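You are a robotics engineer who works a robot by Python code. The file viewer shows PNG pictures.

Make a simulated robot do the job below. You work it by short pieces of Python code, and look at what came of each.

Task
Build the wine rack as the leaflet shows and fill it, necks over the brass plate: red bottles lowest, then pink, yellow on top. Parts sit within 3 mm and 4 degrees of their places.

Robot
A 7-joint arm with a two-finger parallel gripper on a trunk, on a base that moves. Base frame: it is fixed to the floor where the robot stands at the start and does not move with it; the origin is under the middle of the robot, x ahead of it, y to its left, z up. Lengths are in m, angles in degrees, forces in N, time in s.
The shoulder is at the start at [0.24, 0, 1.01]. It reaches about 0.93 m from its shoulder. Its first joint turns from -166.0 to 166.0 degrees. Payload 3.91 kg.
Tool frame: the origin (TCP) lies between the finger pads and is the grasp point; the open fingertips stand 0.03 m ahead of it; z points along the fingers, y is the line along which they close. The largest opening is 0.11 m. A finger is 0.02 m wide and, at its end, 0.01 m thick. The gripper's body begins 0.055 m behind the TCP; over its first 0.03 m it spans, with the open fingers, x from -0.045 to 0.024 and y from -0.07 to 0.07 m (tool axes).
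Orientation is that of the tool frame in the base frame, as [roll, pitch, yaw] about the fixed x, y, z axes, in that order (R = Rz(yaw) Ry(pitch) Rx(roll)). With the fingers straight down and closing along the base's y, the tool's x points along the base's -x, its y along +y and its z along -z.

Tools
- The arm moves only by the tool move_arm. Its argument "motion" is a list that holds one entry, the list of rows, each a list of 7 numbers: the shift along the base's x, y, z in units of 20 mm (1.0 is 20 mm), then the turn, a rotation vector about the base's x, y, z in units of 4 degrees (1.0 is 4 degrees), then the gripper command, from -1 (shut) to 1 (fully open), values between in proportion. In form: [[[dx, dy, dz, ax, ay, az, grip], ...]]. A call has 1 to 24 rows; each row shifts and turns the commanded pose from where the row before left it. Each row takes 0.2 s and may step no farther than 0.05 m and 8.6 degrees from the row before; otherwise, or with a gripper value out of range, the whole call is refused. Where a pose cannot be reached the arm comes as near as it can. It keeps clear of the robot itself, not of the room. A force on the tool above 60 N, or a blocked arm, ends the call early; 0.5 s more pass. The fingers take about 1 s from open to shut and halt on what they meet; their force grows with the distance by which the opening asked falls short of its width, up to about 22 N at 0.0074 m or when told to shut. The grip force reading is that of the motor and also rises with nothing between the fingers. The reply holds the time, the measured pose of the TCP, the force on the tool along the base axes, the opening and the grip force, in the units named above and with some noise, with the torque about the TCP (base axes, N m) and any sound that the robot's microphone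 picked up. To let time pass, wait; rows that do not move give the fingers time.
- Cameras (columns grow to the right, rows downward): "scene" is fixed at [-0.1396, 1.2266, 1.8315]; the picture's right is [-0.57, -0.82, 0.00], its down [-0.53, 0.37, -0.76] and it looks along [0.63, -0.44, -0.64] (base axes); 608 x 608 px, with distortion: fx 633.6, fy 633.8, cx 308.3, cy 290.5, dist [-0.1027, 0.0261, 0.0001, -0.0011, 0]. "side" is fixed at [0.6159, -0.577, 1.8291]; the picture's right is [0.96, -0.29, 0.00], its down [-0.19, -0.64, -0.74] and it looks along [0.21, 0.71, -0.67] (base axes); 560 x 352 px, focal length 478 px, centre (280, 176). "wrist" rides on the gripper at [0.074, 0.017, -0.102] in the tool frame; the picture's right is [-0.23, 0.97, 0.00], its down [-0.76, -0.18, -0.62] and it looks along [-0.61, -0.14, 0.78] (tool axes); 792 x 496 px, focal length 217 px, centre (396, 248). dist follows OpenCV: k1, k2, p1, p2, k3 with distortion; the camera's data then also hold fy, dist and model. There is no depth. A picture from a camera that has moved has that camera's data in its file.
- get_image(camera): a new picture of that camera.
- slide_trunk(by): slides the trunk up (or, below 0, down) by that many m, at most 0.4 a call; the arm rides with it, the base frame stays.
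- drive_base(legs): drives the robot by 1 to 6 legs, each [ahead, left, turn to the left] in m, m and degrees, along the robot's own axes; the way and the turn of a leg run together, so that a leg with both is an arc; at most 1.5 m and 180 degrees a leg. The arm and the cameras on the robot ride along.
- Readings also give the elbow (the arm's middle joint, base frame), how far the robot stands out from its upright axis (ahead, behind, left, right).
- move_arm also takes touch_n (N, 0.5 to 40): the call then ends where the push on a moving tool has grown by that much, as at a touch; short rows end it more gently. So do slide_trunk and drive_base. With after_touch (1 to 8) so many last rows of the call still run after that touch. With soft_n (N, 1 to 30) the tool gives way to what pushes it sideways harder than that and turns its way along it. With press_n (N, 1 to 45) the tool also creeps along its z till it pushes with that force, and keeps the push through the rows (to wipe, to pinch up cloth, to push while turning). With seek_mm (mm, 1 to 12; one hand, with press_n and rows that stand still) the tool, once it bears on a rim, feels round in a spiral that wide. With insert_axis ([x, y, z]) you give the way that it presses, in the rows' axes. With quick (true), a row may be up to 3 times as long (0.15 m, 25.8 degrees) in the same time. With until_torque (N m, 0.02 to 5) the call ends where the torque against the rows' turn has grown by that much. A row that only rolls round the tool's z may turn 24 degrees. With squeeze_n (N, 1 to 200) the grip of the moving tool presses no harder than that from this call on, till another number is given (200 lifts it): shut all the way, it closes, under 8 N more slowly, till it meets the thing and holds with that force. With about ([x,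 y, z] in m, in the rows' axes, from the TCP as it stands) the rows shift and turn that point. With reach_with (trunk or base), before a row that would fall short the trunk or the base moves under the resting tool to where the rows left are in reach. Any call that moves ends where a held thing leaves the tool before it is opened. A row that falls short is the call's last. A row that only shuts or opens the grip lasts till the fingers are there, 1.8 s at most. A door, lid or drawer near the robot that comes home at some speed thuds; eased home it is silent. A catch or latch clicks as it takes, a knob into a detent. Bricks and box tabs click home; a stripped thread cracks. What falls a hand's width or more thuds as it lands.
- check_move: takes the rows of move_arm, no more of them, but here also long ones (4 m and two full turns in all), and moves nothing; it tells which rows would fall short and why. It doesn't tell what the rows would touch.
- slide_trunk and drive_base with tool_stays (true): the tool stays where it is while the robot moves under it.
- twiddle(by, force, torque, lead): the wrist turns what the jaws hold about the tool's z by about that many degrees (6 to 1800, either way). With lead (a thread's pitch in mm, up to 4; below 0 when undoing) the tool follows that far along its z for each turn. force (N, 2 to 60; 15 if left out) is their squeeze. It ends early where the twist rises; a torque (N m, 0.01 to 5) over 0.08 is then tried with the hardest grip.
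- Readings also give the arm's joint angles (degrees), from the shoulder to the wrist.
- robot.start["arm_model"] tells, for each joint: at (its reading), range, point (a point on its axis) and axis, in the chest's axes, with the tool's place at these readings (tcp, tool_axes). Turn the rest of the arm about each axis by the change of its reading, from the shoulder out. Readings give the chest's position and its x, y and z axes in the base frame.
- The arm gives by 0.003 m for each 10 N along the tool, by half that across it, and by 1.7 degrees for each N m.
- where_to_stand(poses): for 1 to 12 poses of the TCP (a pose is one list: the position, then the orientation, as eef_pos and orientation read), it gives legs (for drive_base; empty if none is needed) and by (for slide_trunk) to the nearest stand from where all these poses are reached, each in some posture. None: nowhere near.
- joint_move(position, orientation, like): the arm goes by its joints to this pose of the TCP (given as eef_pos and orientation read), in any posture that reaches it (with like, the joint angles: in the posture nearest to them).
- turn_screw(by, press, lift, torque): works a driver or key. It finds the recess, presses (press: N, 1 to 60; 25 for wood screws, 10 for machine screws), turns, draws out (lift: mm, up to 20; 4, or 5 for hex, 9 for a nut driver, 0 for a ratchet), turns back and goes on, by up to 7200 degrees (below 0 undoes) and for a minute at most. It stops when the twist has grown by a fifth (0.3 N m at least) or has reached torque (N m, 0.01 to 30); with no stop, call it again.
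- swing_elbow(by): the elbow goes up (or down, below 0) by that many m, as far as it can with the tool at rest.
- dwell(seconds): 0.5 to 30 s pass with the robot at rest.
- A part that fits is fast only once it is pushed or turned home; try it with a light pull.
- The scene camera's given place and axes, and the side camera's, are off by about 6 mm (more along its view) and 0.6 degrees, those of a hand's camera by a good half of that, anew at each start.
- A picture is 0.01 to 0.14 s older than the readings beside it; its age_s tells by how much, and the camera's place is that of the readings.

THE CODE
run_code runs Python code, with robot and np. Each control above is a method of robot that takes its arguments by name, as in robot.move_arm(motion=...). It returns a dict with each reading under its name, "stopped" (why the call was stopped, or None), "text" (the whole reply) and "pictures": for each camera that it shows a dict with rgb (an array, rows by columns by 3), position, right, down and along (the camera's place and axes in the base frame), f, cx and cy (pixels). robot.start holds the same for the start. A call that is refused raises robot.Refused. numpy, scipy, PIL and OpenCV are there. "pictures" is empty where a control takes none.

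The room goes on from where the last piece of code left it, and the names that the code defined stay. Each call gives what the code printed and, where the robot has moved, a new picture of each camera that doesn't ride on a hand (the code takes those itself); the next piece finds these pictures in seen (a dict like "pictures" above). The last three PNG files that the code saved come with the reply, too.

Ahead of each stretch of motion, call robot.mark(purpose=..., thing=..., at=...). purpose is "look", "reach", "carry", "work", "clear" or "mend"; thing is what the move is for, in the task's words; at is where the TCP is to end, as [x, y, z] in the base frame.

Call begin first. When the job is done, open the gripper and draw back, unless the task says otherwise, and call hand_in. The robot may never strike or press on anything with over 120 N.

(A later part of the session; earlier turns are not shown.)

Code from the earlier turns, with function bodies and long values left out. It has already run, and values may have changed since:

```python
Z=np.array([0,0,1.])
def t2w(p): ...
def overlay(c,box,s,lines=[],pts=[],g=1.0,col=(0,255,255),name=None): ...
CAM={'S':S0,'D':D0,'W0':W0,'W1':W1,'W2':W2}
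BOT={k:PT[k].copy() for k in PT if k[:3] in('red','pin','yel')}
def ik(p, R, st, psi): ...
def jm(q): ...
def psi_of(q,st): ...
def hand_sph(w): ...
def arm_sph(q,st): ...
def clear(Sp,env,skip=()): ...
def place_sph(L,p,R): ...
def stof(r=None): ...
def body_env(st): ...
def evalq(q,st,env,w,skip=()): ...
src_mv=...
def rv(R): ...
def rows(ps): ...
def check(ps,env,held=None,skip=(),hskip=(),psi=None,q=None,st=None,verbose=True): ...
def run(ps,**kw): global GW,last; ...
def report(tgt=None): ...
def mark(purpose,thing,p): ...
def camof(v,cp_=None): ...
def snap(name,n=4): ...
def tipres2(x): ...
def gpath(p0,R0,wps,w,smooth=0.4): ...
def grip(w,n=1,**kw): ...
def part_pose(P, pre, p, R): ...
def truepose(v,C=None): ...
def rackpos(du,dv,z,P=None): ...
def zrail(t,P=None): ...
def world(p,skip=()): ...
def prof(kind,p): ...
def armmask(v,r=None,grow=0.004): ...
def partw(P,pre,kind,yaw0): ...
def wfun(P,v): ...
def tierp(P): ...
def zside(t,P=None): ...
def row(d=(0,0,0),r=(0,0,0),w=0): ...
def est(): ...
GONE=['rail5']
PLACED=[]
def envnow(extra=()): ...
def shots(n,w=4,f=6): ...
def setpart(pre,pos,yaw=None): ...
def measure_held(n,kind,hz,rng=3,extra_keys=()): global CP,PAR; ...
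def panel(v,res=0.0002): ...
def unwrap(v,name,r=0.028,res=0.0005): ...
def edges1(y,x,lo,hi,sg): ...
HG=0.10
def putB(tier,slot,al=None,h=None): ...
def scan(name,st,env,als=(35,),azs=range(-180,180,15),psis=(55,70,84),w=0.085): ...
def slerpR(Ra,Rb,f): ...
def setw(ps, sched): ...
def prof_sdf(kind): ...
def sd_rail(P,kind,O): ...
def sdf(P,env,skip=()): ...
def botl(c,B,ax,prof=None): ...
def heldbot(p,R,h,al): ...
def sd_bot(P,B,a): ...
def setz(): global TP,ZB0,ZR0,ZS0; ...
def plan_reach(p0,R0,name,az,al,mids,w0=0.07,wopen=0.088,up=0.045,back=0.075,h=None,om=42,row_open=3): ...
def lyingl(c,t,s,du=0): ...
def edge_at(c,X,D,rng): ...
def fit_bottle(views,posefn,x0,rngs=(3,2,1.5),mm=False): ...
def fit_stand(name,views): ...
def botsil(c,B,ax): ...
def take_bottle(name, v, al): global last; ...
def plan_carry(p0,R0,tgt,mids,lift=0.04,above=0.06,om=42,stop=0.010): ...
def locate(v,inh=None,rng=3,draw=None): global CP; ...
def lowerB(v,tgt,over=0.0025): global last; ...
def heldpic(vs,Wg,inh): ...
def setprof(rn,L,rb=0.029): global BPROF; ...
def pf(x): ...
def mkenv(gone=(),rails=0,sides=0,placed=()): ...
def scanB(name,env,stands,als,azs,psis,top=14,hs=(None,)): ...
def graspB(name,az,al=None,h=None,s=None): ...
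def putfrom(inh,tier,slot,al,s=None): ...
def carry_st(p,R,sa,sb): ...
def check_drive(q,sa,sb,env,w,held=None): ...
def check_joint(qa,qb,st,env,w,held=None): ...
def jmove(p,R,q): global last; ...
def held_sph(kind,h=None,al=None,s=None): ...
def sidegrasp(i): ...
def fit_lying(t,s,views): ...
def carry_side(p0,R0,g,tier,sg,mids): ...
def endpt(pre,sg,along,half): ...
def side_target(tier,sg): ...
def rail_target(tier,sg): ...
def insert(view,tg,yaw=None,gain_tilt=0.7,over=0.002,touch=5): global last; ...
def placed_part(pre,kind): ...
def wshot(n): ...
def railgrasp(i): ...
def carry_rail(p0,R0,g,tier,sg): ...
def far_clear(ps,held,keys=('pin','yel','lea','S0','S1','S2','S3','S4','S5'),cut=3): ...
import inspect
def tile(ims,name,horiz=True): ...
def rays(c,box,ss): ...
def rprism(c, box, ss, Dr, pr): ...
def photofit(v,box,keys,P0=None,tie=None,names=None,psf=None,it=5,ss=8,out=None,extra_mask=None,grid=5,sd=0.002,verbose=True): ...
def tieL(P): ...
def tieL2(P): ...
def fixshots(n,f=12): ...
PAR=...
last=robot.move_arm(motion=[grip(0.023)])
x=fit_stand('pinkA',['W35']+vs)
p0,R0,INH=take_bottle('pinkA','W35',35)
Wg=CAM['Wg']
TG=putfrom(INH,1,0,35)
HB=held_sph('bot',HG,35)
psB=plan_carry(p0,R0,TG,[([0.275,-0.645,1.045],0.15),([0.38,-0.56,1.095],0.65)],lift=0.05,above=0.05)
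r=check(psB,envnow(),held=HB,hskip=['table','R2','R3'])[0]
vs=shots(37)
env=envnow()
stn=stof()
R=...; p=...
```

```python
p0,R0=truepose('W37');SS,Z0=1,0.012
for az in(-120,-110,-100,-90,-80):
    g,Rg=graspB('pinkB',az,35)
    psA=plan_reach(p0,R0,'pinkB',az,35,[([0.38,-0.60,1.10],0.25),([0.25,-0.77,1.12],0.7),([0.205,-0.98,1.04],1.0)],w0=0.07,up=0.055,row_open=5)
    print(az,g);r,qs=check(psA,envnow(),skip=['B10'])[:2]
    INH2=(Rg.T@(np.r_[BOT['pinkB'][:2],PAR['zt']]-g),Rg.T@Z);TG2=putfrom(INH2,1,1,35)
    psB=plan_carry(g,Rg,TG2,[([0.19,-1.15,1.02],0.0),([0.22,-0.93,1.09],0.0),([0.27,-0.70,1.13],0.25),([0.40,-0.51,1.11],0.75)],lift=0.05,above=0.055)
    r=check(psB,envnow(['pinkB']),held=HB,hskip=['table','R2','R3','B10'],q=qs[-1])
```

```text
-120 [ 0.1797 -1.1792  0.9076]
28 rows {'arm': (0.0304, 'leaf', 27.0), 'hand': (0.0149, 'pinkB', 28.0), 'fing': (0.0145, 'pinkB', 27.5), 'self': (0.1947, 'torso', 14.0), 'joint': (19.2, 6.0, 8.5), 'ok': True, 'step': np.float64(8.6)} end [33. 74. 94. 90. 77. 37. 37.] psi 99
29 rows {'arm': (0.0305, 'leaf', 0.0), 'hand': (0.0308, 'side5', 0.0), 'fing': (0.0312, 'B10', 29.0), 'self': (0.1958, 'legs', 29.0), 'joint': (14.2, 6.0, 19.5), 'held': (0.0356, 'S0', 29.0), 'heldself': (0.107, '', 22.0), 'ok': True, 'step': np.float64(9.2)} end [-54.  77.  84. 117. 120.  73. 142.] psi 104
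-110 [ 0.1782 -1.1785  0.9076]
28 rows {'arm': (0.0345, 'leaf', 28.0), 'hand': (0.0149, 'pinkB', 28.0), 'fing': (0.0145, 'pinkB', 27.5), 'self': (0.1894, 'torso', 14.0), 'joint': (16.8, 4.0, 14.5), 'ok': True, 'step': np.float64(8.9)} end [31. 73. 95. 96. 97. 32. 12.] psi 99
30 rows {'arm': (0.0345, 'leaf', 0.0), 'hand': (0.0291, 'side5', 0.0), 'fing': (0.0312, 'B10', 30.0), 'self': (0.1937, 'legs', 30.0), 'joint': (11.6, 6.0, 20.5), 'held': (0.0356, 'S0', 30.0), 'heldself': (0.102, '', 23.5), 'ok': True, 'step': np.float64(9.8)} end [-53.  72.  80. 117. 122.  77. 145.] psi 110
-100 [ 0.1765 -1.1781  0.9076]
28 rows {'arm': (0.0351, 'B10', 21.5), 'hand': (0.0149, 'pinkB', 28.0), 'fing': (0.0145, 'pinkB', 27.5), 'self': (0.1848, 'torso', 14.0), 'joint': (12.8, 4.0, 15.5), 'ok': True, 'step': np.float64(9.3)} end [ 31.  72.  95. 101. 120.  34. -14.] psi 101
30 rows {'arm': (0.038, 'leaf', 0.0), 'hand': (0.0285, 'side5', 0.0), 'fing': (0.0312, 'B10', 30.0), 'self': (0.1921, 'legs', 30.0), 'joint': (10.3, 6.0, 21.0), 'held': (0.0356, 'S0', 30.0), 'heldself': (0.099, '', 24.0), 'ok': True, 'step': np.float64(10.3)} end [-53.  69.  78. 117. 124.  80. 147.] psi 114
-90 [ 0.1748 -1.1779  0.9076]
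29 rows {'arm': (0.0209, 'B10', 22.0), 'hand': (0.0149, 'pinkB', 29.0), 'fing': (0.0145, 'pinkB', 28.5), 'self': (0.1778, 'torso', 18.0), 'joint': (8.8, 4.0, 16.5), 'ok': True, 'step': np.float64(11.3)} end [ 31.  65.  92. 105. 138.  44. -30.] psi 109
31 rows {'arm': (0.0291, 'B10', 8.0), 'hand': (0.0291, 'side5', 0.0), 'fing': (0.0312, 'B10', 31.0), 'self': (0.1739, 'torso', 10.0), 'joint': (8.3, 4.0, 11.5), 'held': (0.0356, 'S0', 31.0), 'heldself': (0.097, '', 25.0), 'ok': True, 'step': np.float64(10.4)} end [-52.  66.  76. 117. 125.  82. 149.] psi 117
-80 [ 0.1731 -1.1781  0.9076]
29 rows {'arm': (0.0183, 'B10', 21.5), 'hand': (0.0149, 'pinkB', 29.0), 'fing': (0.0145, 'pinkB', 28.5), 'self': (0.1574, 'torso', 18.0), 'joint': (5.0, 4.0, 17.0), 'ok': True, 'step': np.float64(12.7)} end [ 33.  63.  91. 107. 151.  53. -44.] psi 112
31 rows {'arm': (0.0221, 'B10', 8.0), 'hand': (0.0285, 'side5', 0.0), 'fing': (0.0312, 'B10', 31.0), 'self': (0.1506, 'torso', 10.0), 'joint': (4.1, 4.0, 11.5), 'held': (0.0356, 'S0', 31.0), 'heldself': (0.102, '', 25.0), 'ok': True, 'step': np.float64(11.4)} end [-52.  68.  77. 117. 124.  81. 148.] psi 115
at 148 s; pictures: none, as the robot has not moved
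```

```python
az=-115;g,Rg=graspB('pinkB',az,35)
psA=plan_reach(p0,R0,'pinkB',az,35,[([0.39,-0.59,1.10],0.25),([0.27,-0.77,1.125],0.7),([0.21,-0.98,1.05],1.0)],w0=0.07,up=0.055,row_open=5)
r,qs=check(psA,envnow(),skip=['B10'])[:2]
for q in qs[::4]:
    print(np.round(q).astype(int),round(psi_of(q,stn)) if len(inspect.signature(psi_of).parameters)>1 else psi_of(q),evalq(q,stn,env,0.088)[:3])
for psi in(85,95,105):
    r=check(psA,envnow(),skip=['B10'],psi=psi)
print(src_mv[:5000])
```

```text
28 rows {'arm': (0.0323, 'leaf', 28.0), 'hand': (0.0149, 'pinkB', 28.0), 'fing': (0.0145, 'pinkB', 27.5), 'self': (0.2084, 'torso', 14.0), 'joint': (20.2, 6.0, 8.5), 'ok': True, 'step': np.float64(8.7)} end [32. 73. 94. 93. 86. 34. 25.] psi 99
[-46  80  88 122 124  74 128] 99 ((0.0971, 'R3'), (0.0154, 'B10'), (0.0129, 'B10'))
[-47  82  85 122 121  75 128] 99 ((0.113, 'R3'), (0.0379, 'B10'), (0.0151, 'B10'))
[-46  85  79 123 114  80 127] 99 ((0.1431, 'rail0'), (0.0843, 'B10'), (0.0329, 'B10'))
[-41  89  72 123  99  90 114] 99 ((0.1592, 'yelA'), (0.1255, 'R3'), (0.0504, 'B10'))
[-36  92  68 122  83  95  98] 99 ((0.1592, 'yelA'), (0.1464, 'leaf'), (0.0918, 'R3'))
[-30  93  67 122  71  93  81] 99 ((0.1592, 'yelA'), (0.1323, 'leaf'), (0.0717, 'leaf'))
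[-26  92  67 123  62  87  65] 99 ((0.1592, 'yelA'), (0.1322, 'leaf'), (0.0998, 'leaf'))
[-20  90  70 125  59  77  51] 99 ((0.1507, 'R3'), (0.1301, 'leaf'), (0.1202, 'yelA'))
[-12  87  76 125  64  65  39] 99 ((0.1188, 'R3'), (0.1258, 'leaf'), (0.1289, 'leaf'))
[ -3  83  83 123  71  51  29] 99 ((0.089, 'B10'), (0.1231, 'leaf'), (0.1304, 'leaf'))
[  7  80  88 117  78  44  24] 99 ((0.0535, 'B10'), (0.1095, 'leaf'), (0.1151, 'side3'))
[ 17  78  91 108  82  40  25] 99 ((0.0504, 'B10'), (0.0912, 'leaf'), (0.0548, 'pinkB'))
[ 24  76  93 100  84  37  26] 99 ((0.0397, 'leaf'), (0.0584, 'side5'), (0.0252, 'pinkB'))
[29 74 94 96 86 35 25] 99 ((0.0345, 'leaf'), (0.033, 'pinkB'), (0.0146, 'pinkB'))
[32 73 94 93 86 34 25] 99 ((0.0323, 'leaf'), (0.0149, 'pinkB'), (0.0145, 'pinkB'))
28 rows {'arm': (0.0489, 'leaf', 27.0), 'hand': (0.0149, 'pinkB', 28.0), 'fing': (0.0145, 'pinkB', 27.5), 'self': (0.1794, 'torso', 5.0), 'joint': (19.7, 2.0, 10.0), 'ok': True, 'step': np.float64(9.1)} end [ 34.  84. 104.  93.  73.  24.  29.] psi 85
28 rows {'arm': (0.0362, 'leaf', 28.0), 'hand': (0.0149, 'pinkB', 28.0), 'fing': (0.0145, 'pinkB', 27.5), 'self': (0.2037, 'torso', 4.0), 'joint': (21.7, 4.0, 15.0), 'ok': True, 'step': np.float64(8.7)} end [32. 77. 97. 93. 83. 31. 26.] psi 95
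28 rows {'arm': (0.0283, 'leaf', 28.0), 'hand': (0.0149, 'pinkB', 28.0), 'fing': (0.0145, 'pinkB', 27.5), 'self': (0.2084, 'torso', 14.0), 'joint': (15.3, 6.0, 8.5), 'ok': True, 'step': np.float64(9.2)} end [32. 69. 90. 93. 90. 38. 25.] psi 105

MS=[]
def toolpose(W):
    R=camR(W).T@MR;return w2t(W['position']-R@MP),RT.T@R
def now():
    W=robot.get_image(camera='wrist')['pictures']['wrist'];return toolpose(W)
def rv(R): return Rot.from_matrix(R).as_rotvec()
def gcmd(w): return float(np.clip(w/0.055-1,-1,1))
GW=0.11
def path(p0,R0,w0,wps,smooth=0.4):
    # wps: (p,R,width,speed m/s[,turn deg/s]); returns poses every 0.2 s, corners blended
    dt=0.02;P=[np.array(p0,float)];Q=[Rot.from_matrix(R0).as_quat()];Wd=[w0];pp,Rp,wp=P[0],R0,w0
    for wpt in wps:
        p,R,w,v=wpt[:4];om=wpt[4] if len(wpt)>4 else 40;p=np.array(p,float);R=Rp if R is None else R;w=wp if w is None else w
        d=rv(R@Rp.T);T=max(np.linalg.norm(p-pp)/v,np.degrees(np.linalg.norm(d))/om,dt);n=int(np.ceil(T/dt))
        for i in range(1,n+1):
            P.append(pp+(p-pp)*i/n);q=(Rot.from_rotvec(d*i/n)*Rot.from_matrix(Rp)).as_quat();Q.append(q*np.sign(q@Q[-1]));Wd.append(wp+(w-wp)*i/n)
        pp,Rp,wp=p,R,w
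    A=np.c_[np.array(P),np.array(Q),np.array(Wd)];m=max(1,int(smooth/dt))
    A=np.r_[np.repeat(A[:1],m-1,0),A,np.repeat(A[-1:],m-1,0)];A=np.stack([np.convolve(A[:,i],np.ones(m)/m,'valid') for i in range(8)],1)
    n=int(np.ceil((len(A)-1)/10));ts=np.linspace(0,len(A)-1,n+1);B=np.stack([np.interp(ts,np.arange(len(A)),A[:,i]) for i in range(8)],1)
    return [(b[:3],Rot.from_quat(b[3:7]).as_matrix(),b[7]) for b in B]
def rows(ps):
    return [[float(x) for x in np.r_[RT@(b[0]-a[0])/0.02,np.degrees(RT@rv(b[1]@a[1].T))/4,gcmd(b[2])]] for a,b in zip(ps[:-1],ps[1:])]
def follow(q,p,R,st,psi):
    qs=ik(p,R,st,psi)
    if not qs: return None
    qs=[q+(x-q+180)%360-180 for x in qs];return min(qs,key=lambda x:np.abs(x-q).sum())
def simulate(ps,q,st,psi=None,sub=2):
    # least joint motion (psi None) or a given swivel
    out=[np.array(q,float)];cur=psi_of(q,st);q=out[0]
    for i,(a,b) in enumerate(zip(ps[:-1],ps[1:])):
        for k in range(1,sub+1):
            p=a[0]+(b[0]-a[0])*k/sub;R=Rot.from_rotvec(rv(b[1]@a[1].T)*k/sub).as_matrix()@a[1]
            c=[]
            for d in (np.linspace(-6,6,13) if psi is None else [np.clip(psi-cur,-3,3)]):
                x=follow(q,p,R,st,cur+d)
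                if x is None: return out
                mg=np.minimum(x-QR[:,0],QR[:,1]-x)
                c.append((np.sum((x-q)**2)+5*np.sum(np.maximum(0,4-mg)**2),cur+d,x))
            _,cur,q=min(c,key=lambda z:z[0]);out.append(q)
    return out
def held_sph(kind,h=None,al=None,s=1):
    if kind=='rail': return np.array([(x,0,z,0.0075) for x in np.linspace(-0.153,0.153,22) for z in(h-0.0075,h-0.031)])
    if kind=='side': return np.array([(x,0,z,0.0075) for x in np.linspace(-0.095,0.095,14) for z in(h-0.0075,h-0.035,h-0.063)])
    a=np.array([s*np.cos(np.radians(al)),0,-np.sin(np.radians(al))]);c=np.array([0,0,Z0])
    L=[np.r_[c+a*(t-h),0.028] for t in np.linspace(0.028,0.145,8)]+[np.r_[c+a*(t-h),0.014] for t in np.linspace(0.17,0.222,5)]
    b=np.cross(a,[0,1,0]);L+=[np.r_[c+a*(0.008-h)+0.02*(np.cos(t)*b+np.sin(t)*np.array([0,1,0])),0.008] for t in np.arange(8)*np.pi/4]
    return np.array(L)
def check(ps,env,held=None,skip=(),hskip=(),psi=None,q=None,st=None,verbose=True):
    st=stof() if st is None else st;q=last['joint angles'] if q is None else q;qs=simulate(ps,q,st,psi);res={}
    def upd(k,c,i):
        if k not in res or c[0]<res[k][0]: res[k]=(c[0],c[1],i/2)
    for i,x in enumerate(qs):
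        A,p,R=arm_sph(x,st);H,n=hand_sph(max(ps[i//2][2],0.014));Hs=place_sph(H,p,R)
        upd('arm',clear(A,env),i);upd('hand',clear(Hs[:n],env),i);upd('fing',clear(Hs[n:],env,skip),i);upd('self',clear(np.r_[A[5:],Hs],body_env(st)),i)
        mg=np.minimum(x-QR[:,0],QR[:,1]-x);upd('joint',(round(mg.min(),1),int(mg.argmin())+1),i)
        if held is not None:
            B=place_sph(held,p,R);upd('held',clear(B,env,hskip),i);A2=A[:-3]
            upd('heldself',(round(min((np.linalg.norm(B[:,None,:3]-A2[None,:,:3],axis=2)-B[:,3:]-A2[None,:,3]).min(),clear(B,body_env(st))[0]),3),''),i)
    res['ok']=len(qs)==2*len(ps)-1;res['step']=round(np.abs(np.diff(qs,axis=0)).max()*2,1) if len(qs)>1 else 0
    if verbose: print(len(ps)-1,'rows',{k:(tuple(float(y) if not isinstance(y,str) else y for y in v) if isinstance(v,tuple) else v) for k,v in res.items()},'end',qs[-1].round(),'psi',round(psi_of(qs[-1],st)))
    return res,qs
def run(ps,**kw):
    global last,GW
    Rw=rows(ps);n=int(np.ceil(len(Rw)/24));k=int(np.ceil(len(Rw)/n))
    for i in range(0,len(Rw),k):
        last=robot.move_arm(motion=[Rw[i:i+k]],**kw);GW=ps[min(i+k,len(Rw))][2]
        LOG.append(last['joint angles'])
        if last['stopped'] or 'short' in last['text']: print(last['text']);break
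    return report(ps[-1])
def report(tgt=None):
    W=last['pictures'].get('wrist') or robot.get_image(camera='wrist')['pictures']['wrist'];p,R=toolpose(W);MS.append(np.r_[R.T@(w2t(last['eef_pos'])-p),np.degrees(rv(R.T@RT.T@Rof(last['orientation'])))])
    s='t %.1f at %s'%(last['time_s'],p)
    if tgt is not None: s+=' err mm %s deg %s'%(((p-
at 148 s; pictures: none, as the robot has not moved
```

```python
def reach2(p0,R0,name,az,al,mids,w0,up=0.055,back=0.075,v=0.24,om=42,row_open=5,wopen=0.088,h=None):
    g,Rg=graspB(name,az,al,h);pre=g-back*Rg[:,2]
    wps=[(p0+[0,0,up]-0.015*R0[:,2],R0,0.16)] if up else []
    wps+=[(np.array(m,float),slerpR(R0,Rg,f),v,om) for m,f in mids]+[(pre,Rg,v*0.95,om),(g,Rg,0.125)]
    return setw(gpath(p0,R0,wps,w0),[(row_open,wopen)])
psA=reach2(p0,R0,'pinkB',az,35,[([0.39,-0.60,1.10],0.2),([0.27,-0.78,1.115],0.55),([0.21,-0.98,1.05],0.88)],0.07)
r,qs=check(psA,envnow(),skip=['B10'])[:2];print(len(psA)-1, np.abs(np.array(rows(psA))[:,:3]).max(),np.linalg.norm(np.array(rows(psA))[:,:3],axis=1).max(),np.linalg.norm(np.array(rows(psA))[:,3:6],axis=1).max()*4)
print([ (evalq(q,stn,env,0.088)[1:3]) for q in qs[8:44:5]])
assert r['ok'] and r['arm'][0]>0.025 and len(psA)<=25
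mark('clear','pink bottle',p0)
last=robot.move_arm(motion=[grip(0.07)]);report()
mark('reach','pink bottle',g)
run(psA)
p0,R0=wshot(38);vs=fixshots(38,8)
x=fit_stand('pinkB',['W38']+vs);fit_lying(1,0,vs)
print(p0-g,np.degrees(rv(R0@Rg.T)))
overlay(camof('W38'),(0,0,792,496),1.6,botl(camof('W38'),t2w([x[0],x[1],PAR['zt']]),Z),g=0.7,name='a.png')
```

```text
23 rows {'arm': (0.0263, 'leaf', 23.0), 'hand': (0.0149, 'pinkB', 23.0), 'fing': (0.0145, 'pinkB', 21.5), 'self': (0.1907, 'torso', 11.0), 'joint': (19.2, 6.0, 7.5), 'ok': True, 'step': np.float64(10.7)} end [32. 66. 88. 93. 93. 41. 25.] psi 109
23 2.2696284449709236 2.377057361807504 8.130531149950242
[((0.1074, 'B10'), (0.0377, 'B10')), ((0.1362, 'leaf'), (0.0816, 'leaf')), ((0.1319, 'leaf'), (0.0858, 'leaf')), ((0.1366, 'leaf'), (0.1235, 'yelA')), ((0.1349, 'leaf'), (0.1347, 'leaf')), ((0.1139, 'leaf'), (0.1042, 'side3')), ((0.0705, 'side4'), (0.0331, 'pinkB')), ((0.0295, 'pinkB'), (0.0145, 'pinkB'))]
t 150.1 at [ 0.4721 -0.5154  0.9727] F [-0.3  0.3 -0.2] T [ 0.01 -0.01  0.  ] w 0.0695 g 0.0 stop None
    q [-46.3, 80.5, 88.0, 121.8, 124.4, 74.0, 127.6] psi 99 shz 1.161 []
t 155.0 at [ 0.1786 -1.1819  0.9047] err mm [-0.3 -3.  -2.8] deg [ 0.    0.18 -0.24] F [ 0.4 -0.2  0. ] T [-0.02  0.01 -0.03] w 0.0876 g 0.1 stop None
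    q [32.8, 67.2, 88.0, 91.9, 91.7, 40.7, 25.9] psi 108 shz 1.1584 []
W38 307 0.23; 
W38_0 -0.46(0.19), W38_1 -0.29(0.14), W38_2 -0.02(0.19), W38_3 -0.00(0.04), W38_4 0.00(0.04), W38_5 0.01(0.04)
pinkB [ 0.1748 -1.1877] moved [0.  0.1] sd [0.07 0.13] [('W38', 49), ('S38', 0), ('D38', 51)]
lying 1 0 du, foot dv dz, top dv dz (mm) [-0.9  0.2 -0.4 -0.1 -0.1] sd [0.3 0.2 0.3 0.2 0.3] [('S38', 93), ('D38', 39)]
[-0.0008 -0.0033 -0.0029] [-0.0025  0.1797 -0.2334]
at 155 s; pictures: scene, side, a.png
```

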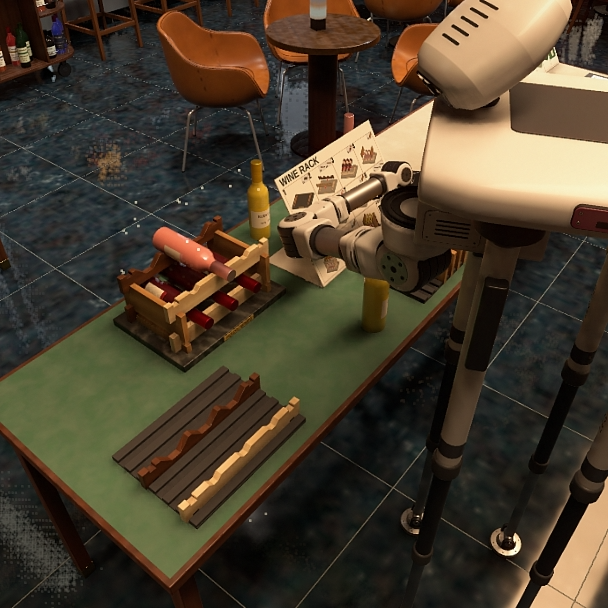

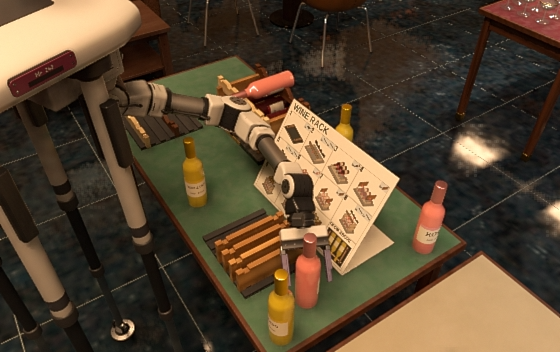

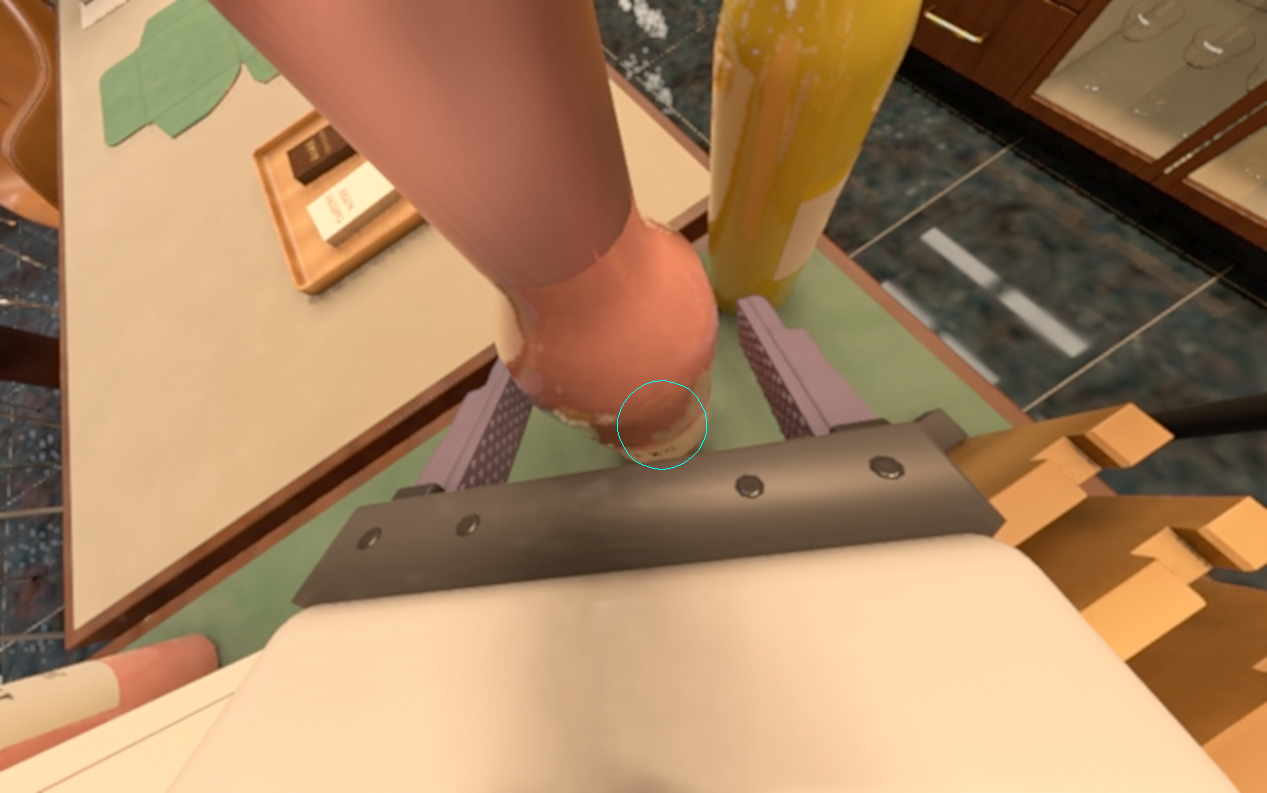

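```python
BOT['pinkB'][:2]=x
def carry2(p0,R0,tgt,mids,lift=0.05,above=0.05,v=0.24,om=42,stop=0.010):
    t,Rt=tgt
    wps=[(p0+[0,0,lift],R0,0.15)] if lift else []
    wps+=[(np.array(m,float),slerpR(R0,Rt,f),v,om) for m,f in mids]+[(t+[0,0,above],Rt,v*0.9,om),(t+[0,0,stop],Rt,0.09)]
    return gpath(p0,R0,wps,0.0)
INH2=(R0.T@(np.r_[x,PAR['zt']]-p0),R0.T@Z);TG2=putfrom(INH2,1,1,35);print(TG2[0],INH2)
for mids in([([0.19,-1.15,1.02],0.0),([0.21,-0.93,1.09],0.1),([0.27,-0.70,1.125],0.4),([0.39,-0.51,1.11],0.75)],
            [([0.19,-1.14,1.03],0.03),([0.22,-0.93,1.12],0.25),([0.29,-0.70,1.14],0.55),([0.40,-0.51,1.10],0.85)],
            [([0.19,-1.14,1.03],0.0),([0.22,-0.93,1.08],0.0),([0.27,-0.70,1.12],0.2),([0.38,-0.52,1.11],0.65)]):
    psB=carry2(p0,R0,TG2,mids)
    r,qs=check(psB,envnow(['pinkB']),held=HB,hskip=['table','R2','R3','B10']);print([round(psi_of(q,stn)) for q in qs[::4]])
    e={k:v for k,v in envnow(['pinkB']).items() if k in('B10','leaf','yelA','yelB')}
    r=check(psB[:-3],e,held=HB,verbose=False)[0];print(r['held'],r['hand'],r['arm'])
```

```text
[ 0.476  -0.4345  0.969 ] (array([-0.0816,  0.0004,  0.0648]), array([ 0.8199,  0.0028, -0.5725]))
26 rows {'arm': (0.0241, 'leaf', 0.0), 'hand': (0.0295, 'side5', 0.0), 'fing': (0.0295, 'B10', 26.0), 'self': (0.1885, 'torso', 12.5), 'joint': (11.9, 6.0, 17.5), 'held': (0.0336, 'S0', 26.0), 'heldself': (0.104, '', 20.0), 'ok': True, 'step': np.float64(11.6)} end [-53.  74.  82. 117. 121.  76. 144.] psi 108
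[108, 108, 108, 108, 108, 108, 108, 108, 108, 108, 108, 108, 108, 108]
(0.0294, 'B10', 23.0) (0.0629, 'B10', 23.0) (0.0241, 'leaf', 0.0)
26 rows {'arm': (0.0241, 'leaf', 0.0), 'hand': (0.0295, 'side5', 0.0), 'fing': (0.0295, 'B10', 26.0), 'self': (0.1781, 'torso', 12.5), 'joint': (9.6, 6.0, 16.5), 'held': (0.0336, 'S0', 26.0), 'heldself': (0.103, '', 20.0), 'ok': True, 'step': np.float64(11.4)} end [-53.  73.  81. 117. 122.  77. 144.] psi 109
[108, 108, 107, 104, 104, 104, 104, 105, 109, 109, 109, 109, 109, 109]
(0.0293, 'B10', 23.0) (0.0626, 'B10', 23.0) (0.0241, 'leaf', 0.0)
28 rows {'arm': (0.0241, 'leaf', 0.0), 'hand': (0.0295, 'side5', 0.0), 'fing': (0.0295, 'B10', 28.0), 'self': (0.1924, 'legs', 28.0), 'joint': (5.4, 6.0, 19.0), 'held': (0.0336, 'S0', 28.0), 'heldself': (0.094, '', 22.0), 'ok': True, 'step': np.float64(10.2)} end [-52.  67.  77. 117. 125.  82. 148.] psi 116
[108, 108, 108, 108, 111, 114, 114, 116, 116, 116, 116, 116, 116, 116, 116]
(0.0266, 'B10', 22.5) (0.0626, 'B10', 25.0) (0.0241, 'leaf', 0.0)
at 155 s; pictures: none, as the robot has not moved
```

```python
mids=[([0.19,-1.135,1.02],0.03),([0.215,-0.92,1.09],0.25),([0.285,-0.70,1.12],0.54),([0.40,-0.50,1.085],0.85)]
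psB=carry2(p0,R0,TG2,mids,lift=0.04,v=0.248,om=42.5)
r,qs=check(psB,envnow(['pinkB']),held=HB,hskip=['table','R2','R3','B10'])
r2=check(psB[:-3],e,held=HB,verbose=False)[0];print(r2['held'],r2['hand'],r2['arm'])
assert r['ok'] and r['held'][0]>0.02 and r2['held'][0]>0.02 and r['arm'][0]>0.02 and len(psB)<=25
mark('reach','pink bottle',p0)
p0,R0,INH=take_bottle('pinkB','W38',35);print(INH)
snap('Wg');Wg=CAM['Wg']
GONE.append('pinkB');TG=putfrom(INH,1,1,35)
psB=carry2(p0,R0,TG,mids,lift=0.04,v=0.248,om=42.5)
assert last['gripper_width']>0.05
mark('carry','pink bottle',TG[0])
run(psB)
vs=shots(39);p,R=locate('W39',INH);print(p-TG[0],np.degrees(rv(R@TG[1].T)));heldpic(vs,Wg,INH)
```

```text
25 rows {'arm': (0.0241, 'leaf', 0.0), 'hand': (0.0295, 'side5', 0.0), 'fing': (0.0295, 'B10', 25.0), 'self': (0.1792, 'torso', 12.0), 'joint': (16.1, 6.0, 15.5), 'held': (0.0336, 'S0', 25.0), 'heldself': (0.112, '', 19.0), 'ok': True, 'step': np.float64(10.9)} end [-54.  78.  84. 117. 119.  72. 142.] psi 103
(0.0288, 'B10', 20.5) (0.0616, 'B10', 22.0) (0.0241, 'leaf', 0.0)
Traceback (most recent call last):
  File "code110", line 5, in <module>
    assert r['ok'] and r['held'][0]>0.02 and r2['held'][0]>0.02 and r['arm'][0]>0.02 and len(psB)<=25
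           ^^^^^^^^^^^^^^^^^^^^^^^^^^^^^^^^^^^^^^^^^^^^^^^^^^^^^^^^^^^^^^^^^^^^^^^^^^^^^^^^^^^^^^^^^^
AssertionError
at 155 s; pictures: none, as the robot has not moved
```

```python
mids=[([0.19,-1.13,1.012],0.04),([0.215,-0.92,1.08],0.28),([0.285,-0.70,1.115],0.56),([0.405,-0.49,1.08],0.86)]
psB=carry2(p0,R0,TG2,mids,lift=0.035,above=0.042,v=0.248,om=42.5)
r,qs=check(psB,envnow(['pinkB']),held=HB,hskip=['table','R2','R3','B10'])
r2=check(psB[:-3],e,held=HB,verbose=False)[0];print(r2['held'],r2['hand'],r2['arm'])
assert r['ok'] and r['held'][0]>0.02 and r2['held'][0]>0.02 and r['arm'][0]>0.02 and len(psB)<=25
mark('reach','pink bottle',p0)
p0,R0,INH=take_bottle('pinkB','W38',35);print(INH)
snap('Wg');Wg=CAM['Wg']
GONE.append('pinkB');TG=putfrom(INH,1,1,35)
psB=carry2(p0,R0,TG,mids,lift=0.035,above=0.042,v=0.248,om=42.5)
assert last['gripper_width']>0.05
mark('carry','pink bottle',TG[0])
run(psB)
vs=shots(39);p,R=locate('W39',INH);print(p-TG[0],np.degrees(rv(R@TG[1].T)));heldpic(vs,Wg,INH)
```

```text
24 rows {'arm': (0.0241, 'leaf', 0.0), 'hand': (0.0295, 'side5', 0.0), 'fing': (0.0295, 'B10', 24.0), 'self': (0.1783, 'torso', 11.5), 'joint': (16.1, 6.0, 15.0), 'held': (0.0278, 'side5', 4.5), 'heldself': (0.113, '', 18.0), 'ok': True, 'step': np.float64(11.0)} end [-54.  78.  84. 117. 119.  72. 142.] psi 103
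(0.0264, 'B10', 20.5) (0.0658, 'B10', 21.0) (0.0241, 'leaf', 0.0)
t 156.4 at [ 0.179  -1.1807  0.9054] F [-1.1  0.2 -0.5] T [-0.01 -0.01  0.  ] w 0.0576 g 21.1 stop None
    q [32.7, 67.2, 88.0, 92.1, 91.9, 40.6, 25.8] psi 108 shz 1.1584 []
(array([-0.0816,  0.    ,  0.0648]), array([ 0.8199,  0.0028, -0.5725]))
t 161.8 at [ 0.4758 -0.4318  0.9805] err mm [-0.2  2.3  1.5] deg [ 0.01  0.4  -0.07] F [ 0.3 -0.6 -6.5] T [0.01 0.12 0.02] w 0.0576 g 21.6 stop None
    q [-53.6, 76.8, 83.9, 116.3, 119.8, 73.0, 142.7] psi 104 shz 1.164 []
W39 208 0.12; 
W39_0 0.45(0.05), W39_1 -0.16(0.11), W39_2 0.06(0.09), W39_3 0.01(0.03), W39_4 0.01(0.04), W39_5 0.02(0.02)
[0.0002 0.0022 0.0115] [ 0.0128  0.4099 -0.0505]
at 162 s; pictures: scene, side, a.png
```

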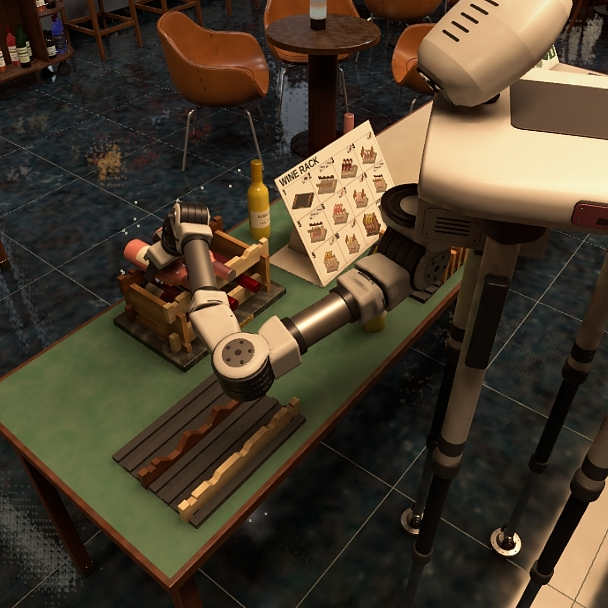

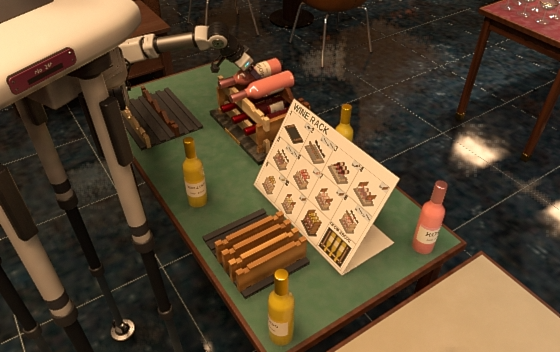

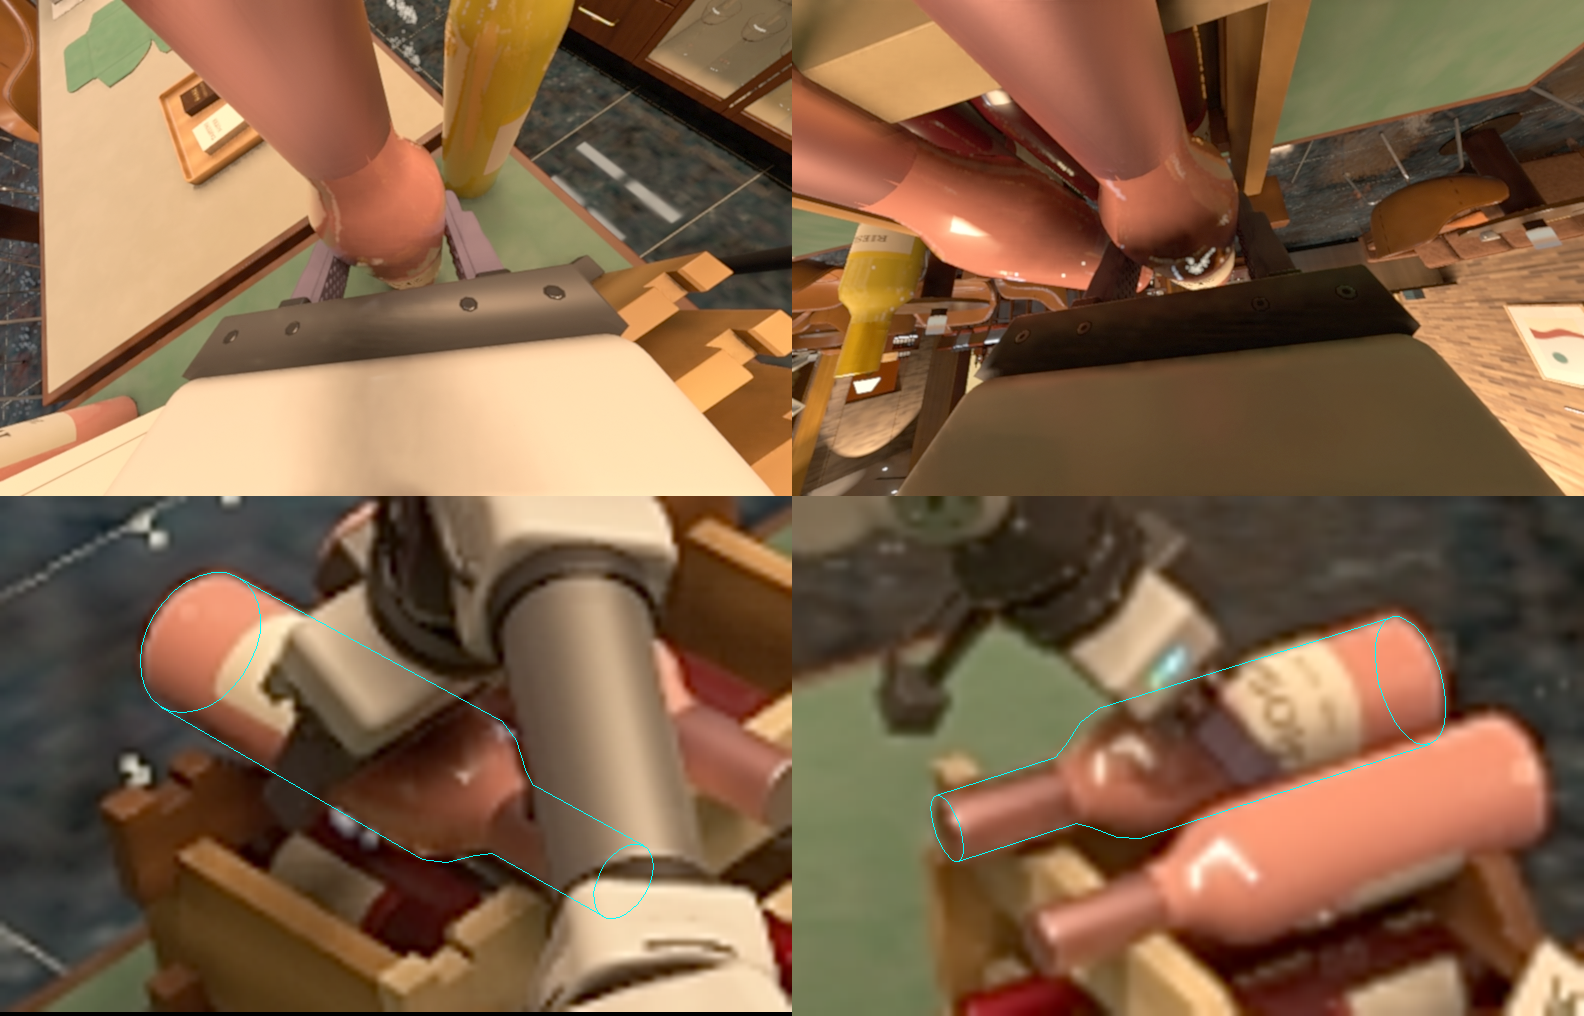

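```python
mark('carry','pink bottle',TG[0])
lowerB('W39',TG)
vs=shots(40);p,R=locate('W40',INH);print(p-TG[0],np.degrees(rv(R@TG[1].T)))
heldpic(vs,Wg,INH)
PLACED.append((1,1));env=envnow()
for SS,Z0 in[(1,0.012),(-1,0.014)]:
    print('--',SS);scanB('pinkC',env,[(0.045,-0.87,0),(0.045,-0.87,-20),(0.045,-0.80,0)],[36],range(-180,180,15),range(20,111,15),top=12)
```

```text
shift [ -0.2233  -2.2113 -11.502 ] turn [-0.0128 -0.4099  0.0505]
t 163.7 at [ 0.4763 -0.4342  0.9702] err mm [ 0.3 -0.1  1.2] deg [-0.24 -0.19 -0.19] F [ 0.1 -0.4 -6.5] T [ 0.02  0.03 -0.06] w 0.0576 g 21.8 stop stopped in row 6: the force on the tool changed by as much as was asked; the commanded pose now lies on the row's line, as far along as the tool got
    q [-53.9, 76.0, 85.1, 116.6, 121.4, 71.9, 142.4] psi 104 shz 1.1639 []
W40 210 0.15; 
W40_0 -0.03(0.05), W40_1 0.26(0.12), W40_2 0.34(0.08), W40_3 0.03(0.03), W40_4 -0.01(0.04), W40_5 -0.01(0.02)
[0.0003 0.0001 0.0015] [-0.2093 -0.1983 -0.2006]
-- 1
36 -120 (0.045, -0.87, 0) 50 (0.0541, 'leaf') (0.052, 'leafback') [-7, 101, 130, 69, -3, 57, 108]
36 -120 (0.045, -0.87, -20) 50 (0.0541, 'leaf') (0.052, 'leafback') [-27, 101, 130, 69, -3, 57, 108]
36 30 (0.045, -0.87, 0) 35 (0.0439, 'leaf') (0.0497, 'leaf') [27, 112, 143, 85, -80, -80, 40]
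36 30 (0.045, -0.87, 0) 35 (0.0439, 'leaf') (0.0497, 'leaf') [27, 112, 143, 85, 100, 80, -140]
36 30 (0.045, -0.87, -20) 35 (0.0439, 'leaf') (0.0497, 'leaf') [7, 112, 143, 85, -80, -80, 40]
36 30 (0.045, -0.87, -20) 35 (0.0439, 'leaf') (0.0497, 'leaf') [7, 112, 143, 85, 100, 80, -140]
36 -105 (0.045, -0.87, 0) 50 (0.0538, 'leafback') (0.0328, 'leafback') [-12, 104, 130, 82, -8, 38, 104]
36 -105 (0.045, -0.87, -20) 50 (0.0538, 'leafback') (0.0328, 'leafback') [-32, 104, 130, 82, -8, 38, 104]
36 -105 (0.045, -0.8, 0) 50 (0.0533, 'leaf') (0.0328, 'leafback') [-3, 102, 130, 75, -9, 37, 100]
36 -120 (0.045, -0.8, 0) 50 (0.0409, 'leaf') (0.052, 'leafback') [2, 98, 131, 60, -5, 57, 104]
36 60 (0.045, -0.8, 0) 50 (0.0332, 'leaf') (0.0739, 'leafback') [46, 87, 131, 22, -84, -104, 55]
36 60 (0.045, -0.8, 0) 50 (0.0332, 'leaf') (0.0739, 'leafback') [46, 87, 131, 22, 96, 104, -125]
-- -1
36 -120 (0.045, -0.87, 0) 50 (0.0548, 'leaf') (0.052, 'leafback') [-7, 101, 130, 69, -3, 57, -72]
36 -120 (0.045, -0.87, -20) 50 (0.0548, 'leaf') (0.052, 'leafback') [-27, 101, 130, 69, -3, 57, -72]
36 30 (0.045, -0.87, 0) 35 (0.0455, 'leaf') (0.0491, 'leaf') [27, 112, 143, 85, -80, -80, -140]
36 30 (0.045, -0.87, 0) 35 (0.0455, 'leaf') (0.0491, 'leaf') [27, 112, 143, 85, 100, 80, 40]
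36 30 (0.045, -0.87, -20) 35 (0.0455, 'leaf') (0.0491, 'leaf') [7, 112, 143, 85, -80, -80, -140]
36 30 (0.045, -0.87, -20) 35 (0.0455, 'leaf') (0.0491, 'leaf') [7, 112, 143, 85, 100, 80, 40]
36 -105 (0.045, -0.87, 0) 50 (0.0547, 'leafback') (0.0328, 'leafback') [-13, 104, 130, 82, -8, 38, -76]
36 -105 (0.045, -0.87, -20) 50 (0.0547, 'leafback') (0.0328, 'leafback') [-33, 104, 130, 82, -8, 38, -76]
36 -105 (0.045, -0.8, 0) 50 (0.0542, 'leaf') (0.0328, 'leafback') [-3, 102, 130, 75, -9, 37, -80]
36 -120 (0.045, -0.8, 0) 50 (0.0415, 'leaf') (0.052, 'leafback') [2, 98, 131, 60, -4, 57, -76]
36 60 (0.045, -0.8, 0) 50 (0.035, 'leaf') (0.0748, 'leafback') [47, 86, 131, 21, -84, -105, -124]
36 60 (0.045, -0.8, 0) 50 (0.035, 'leaf') (0.0748, 'leafback') [47, 86, 131, 21, 96, 105, 56]
at 164 s; pictures: scene, side, a.png
```

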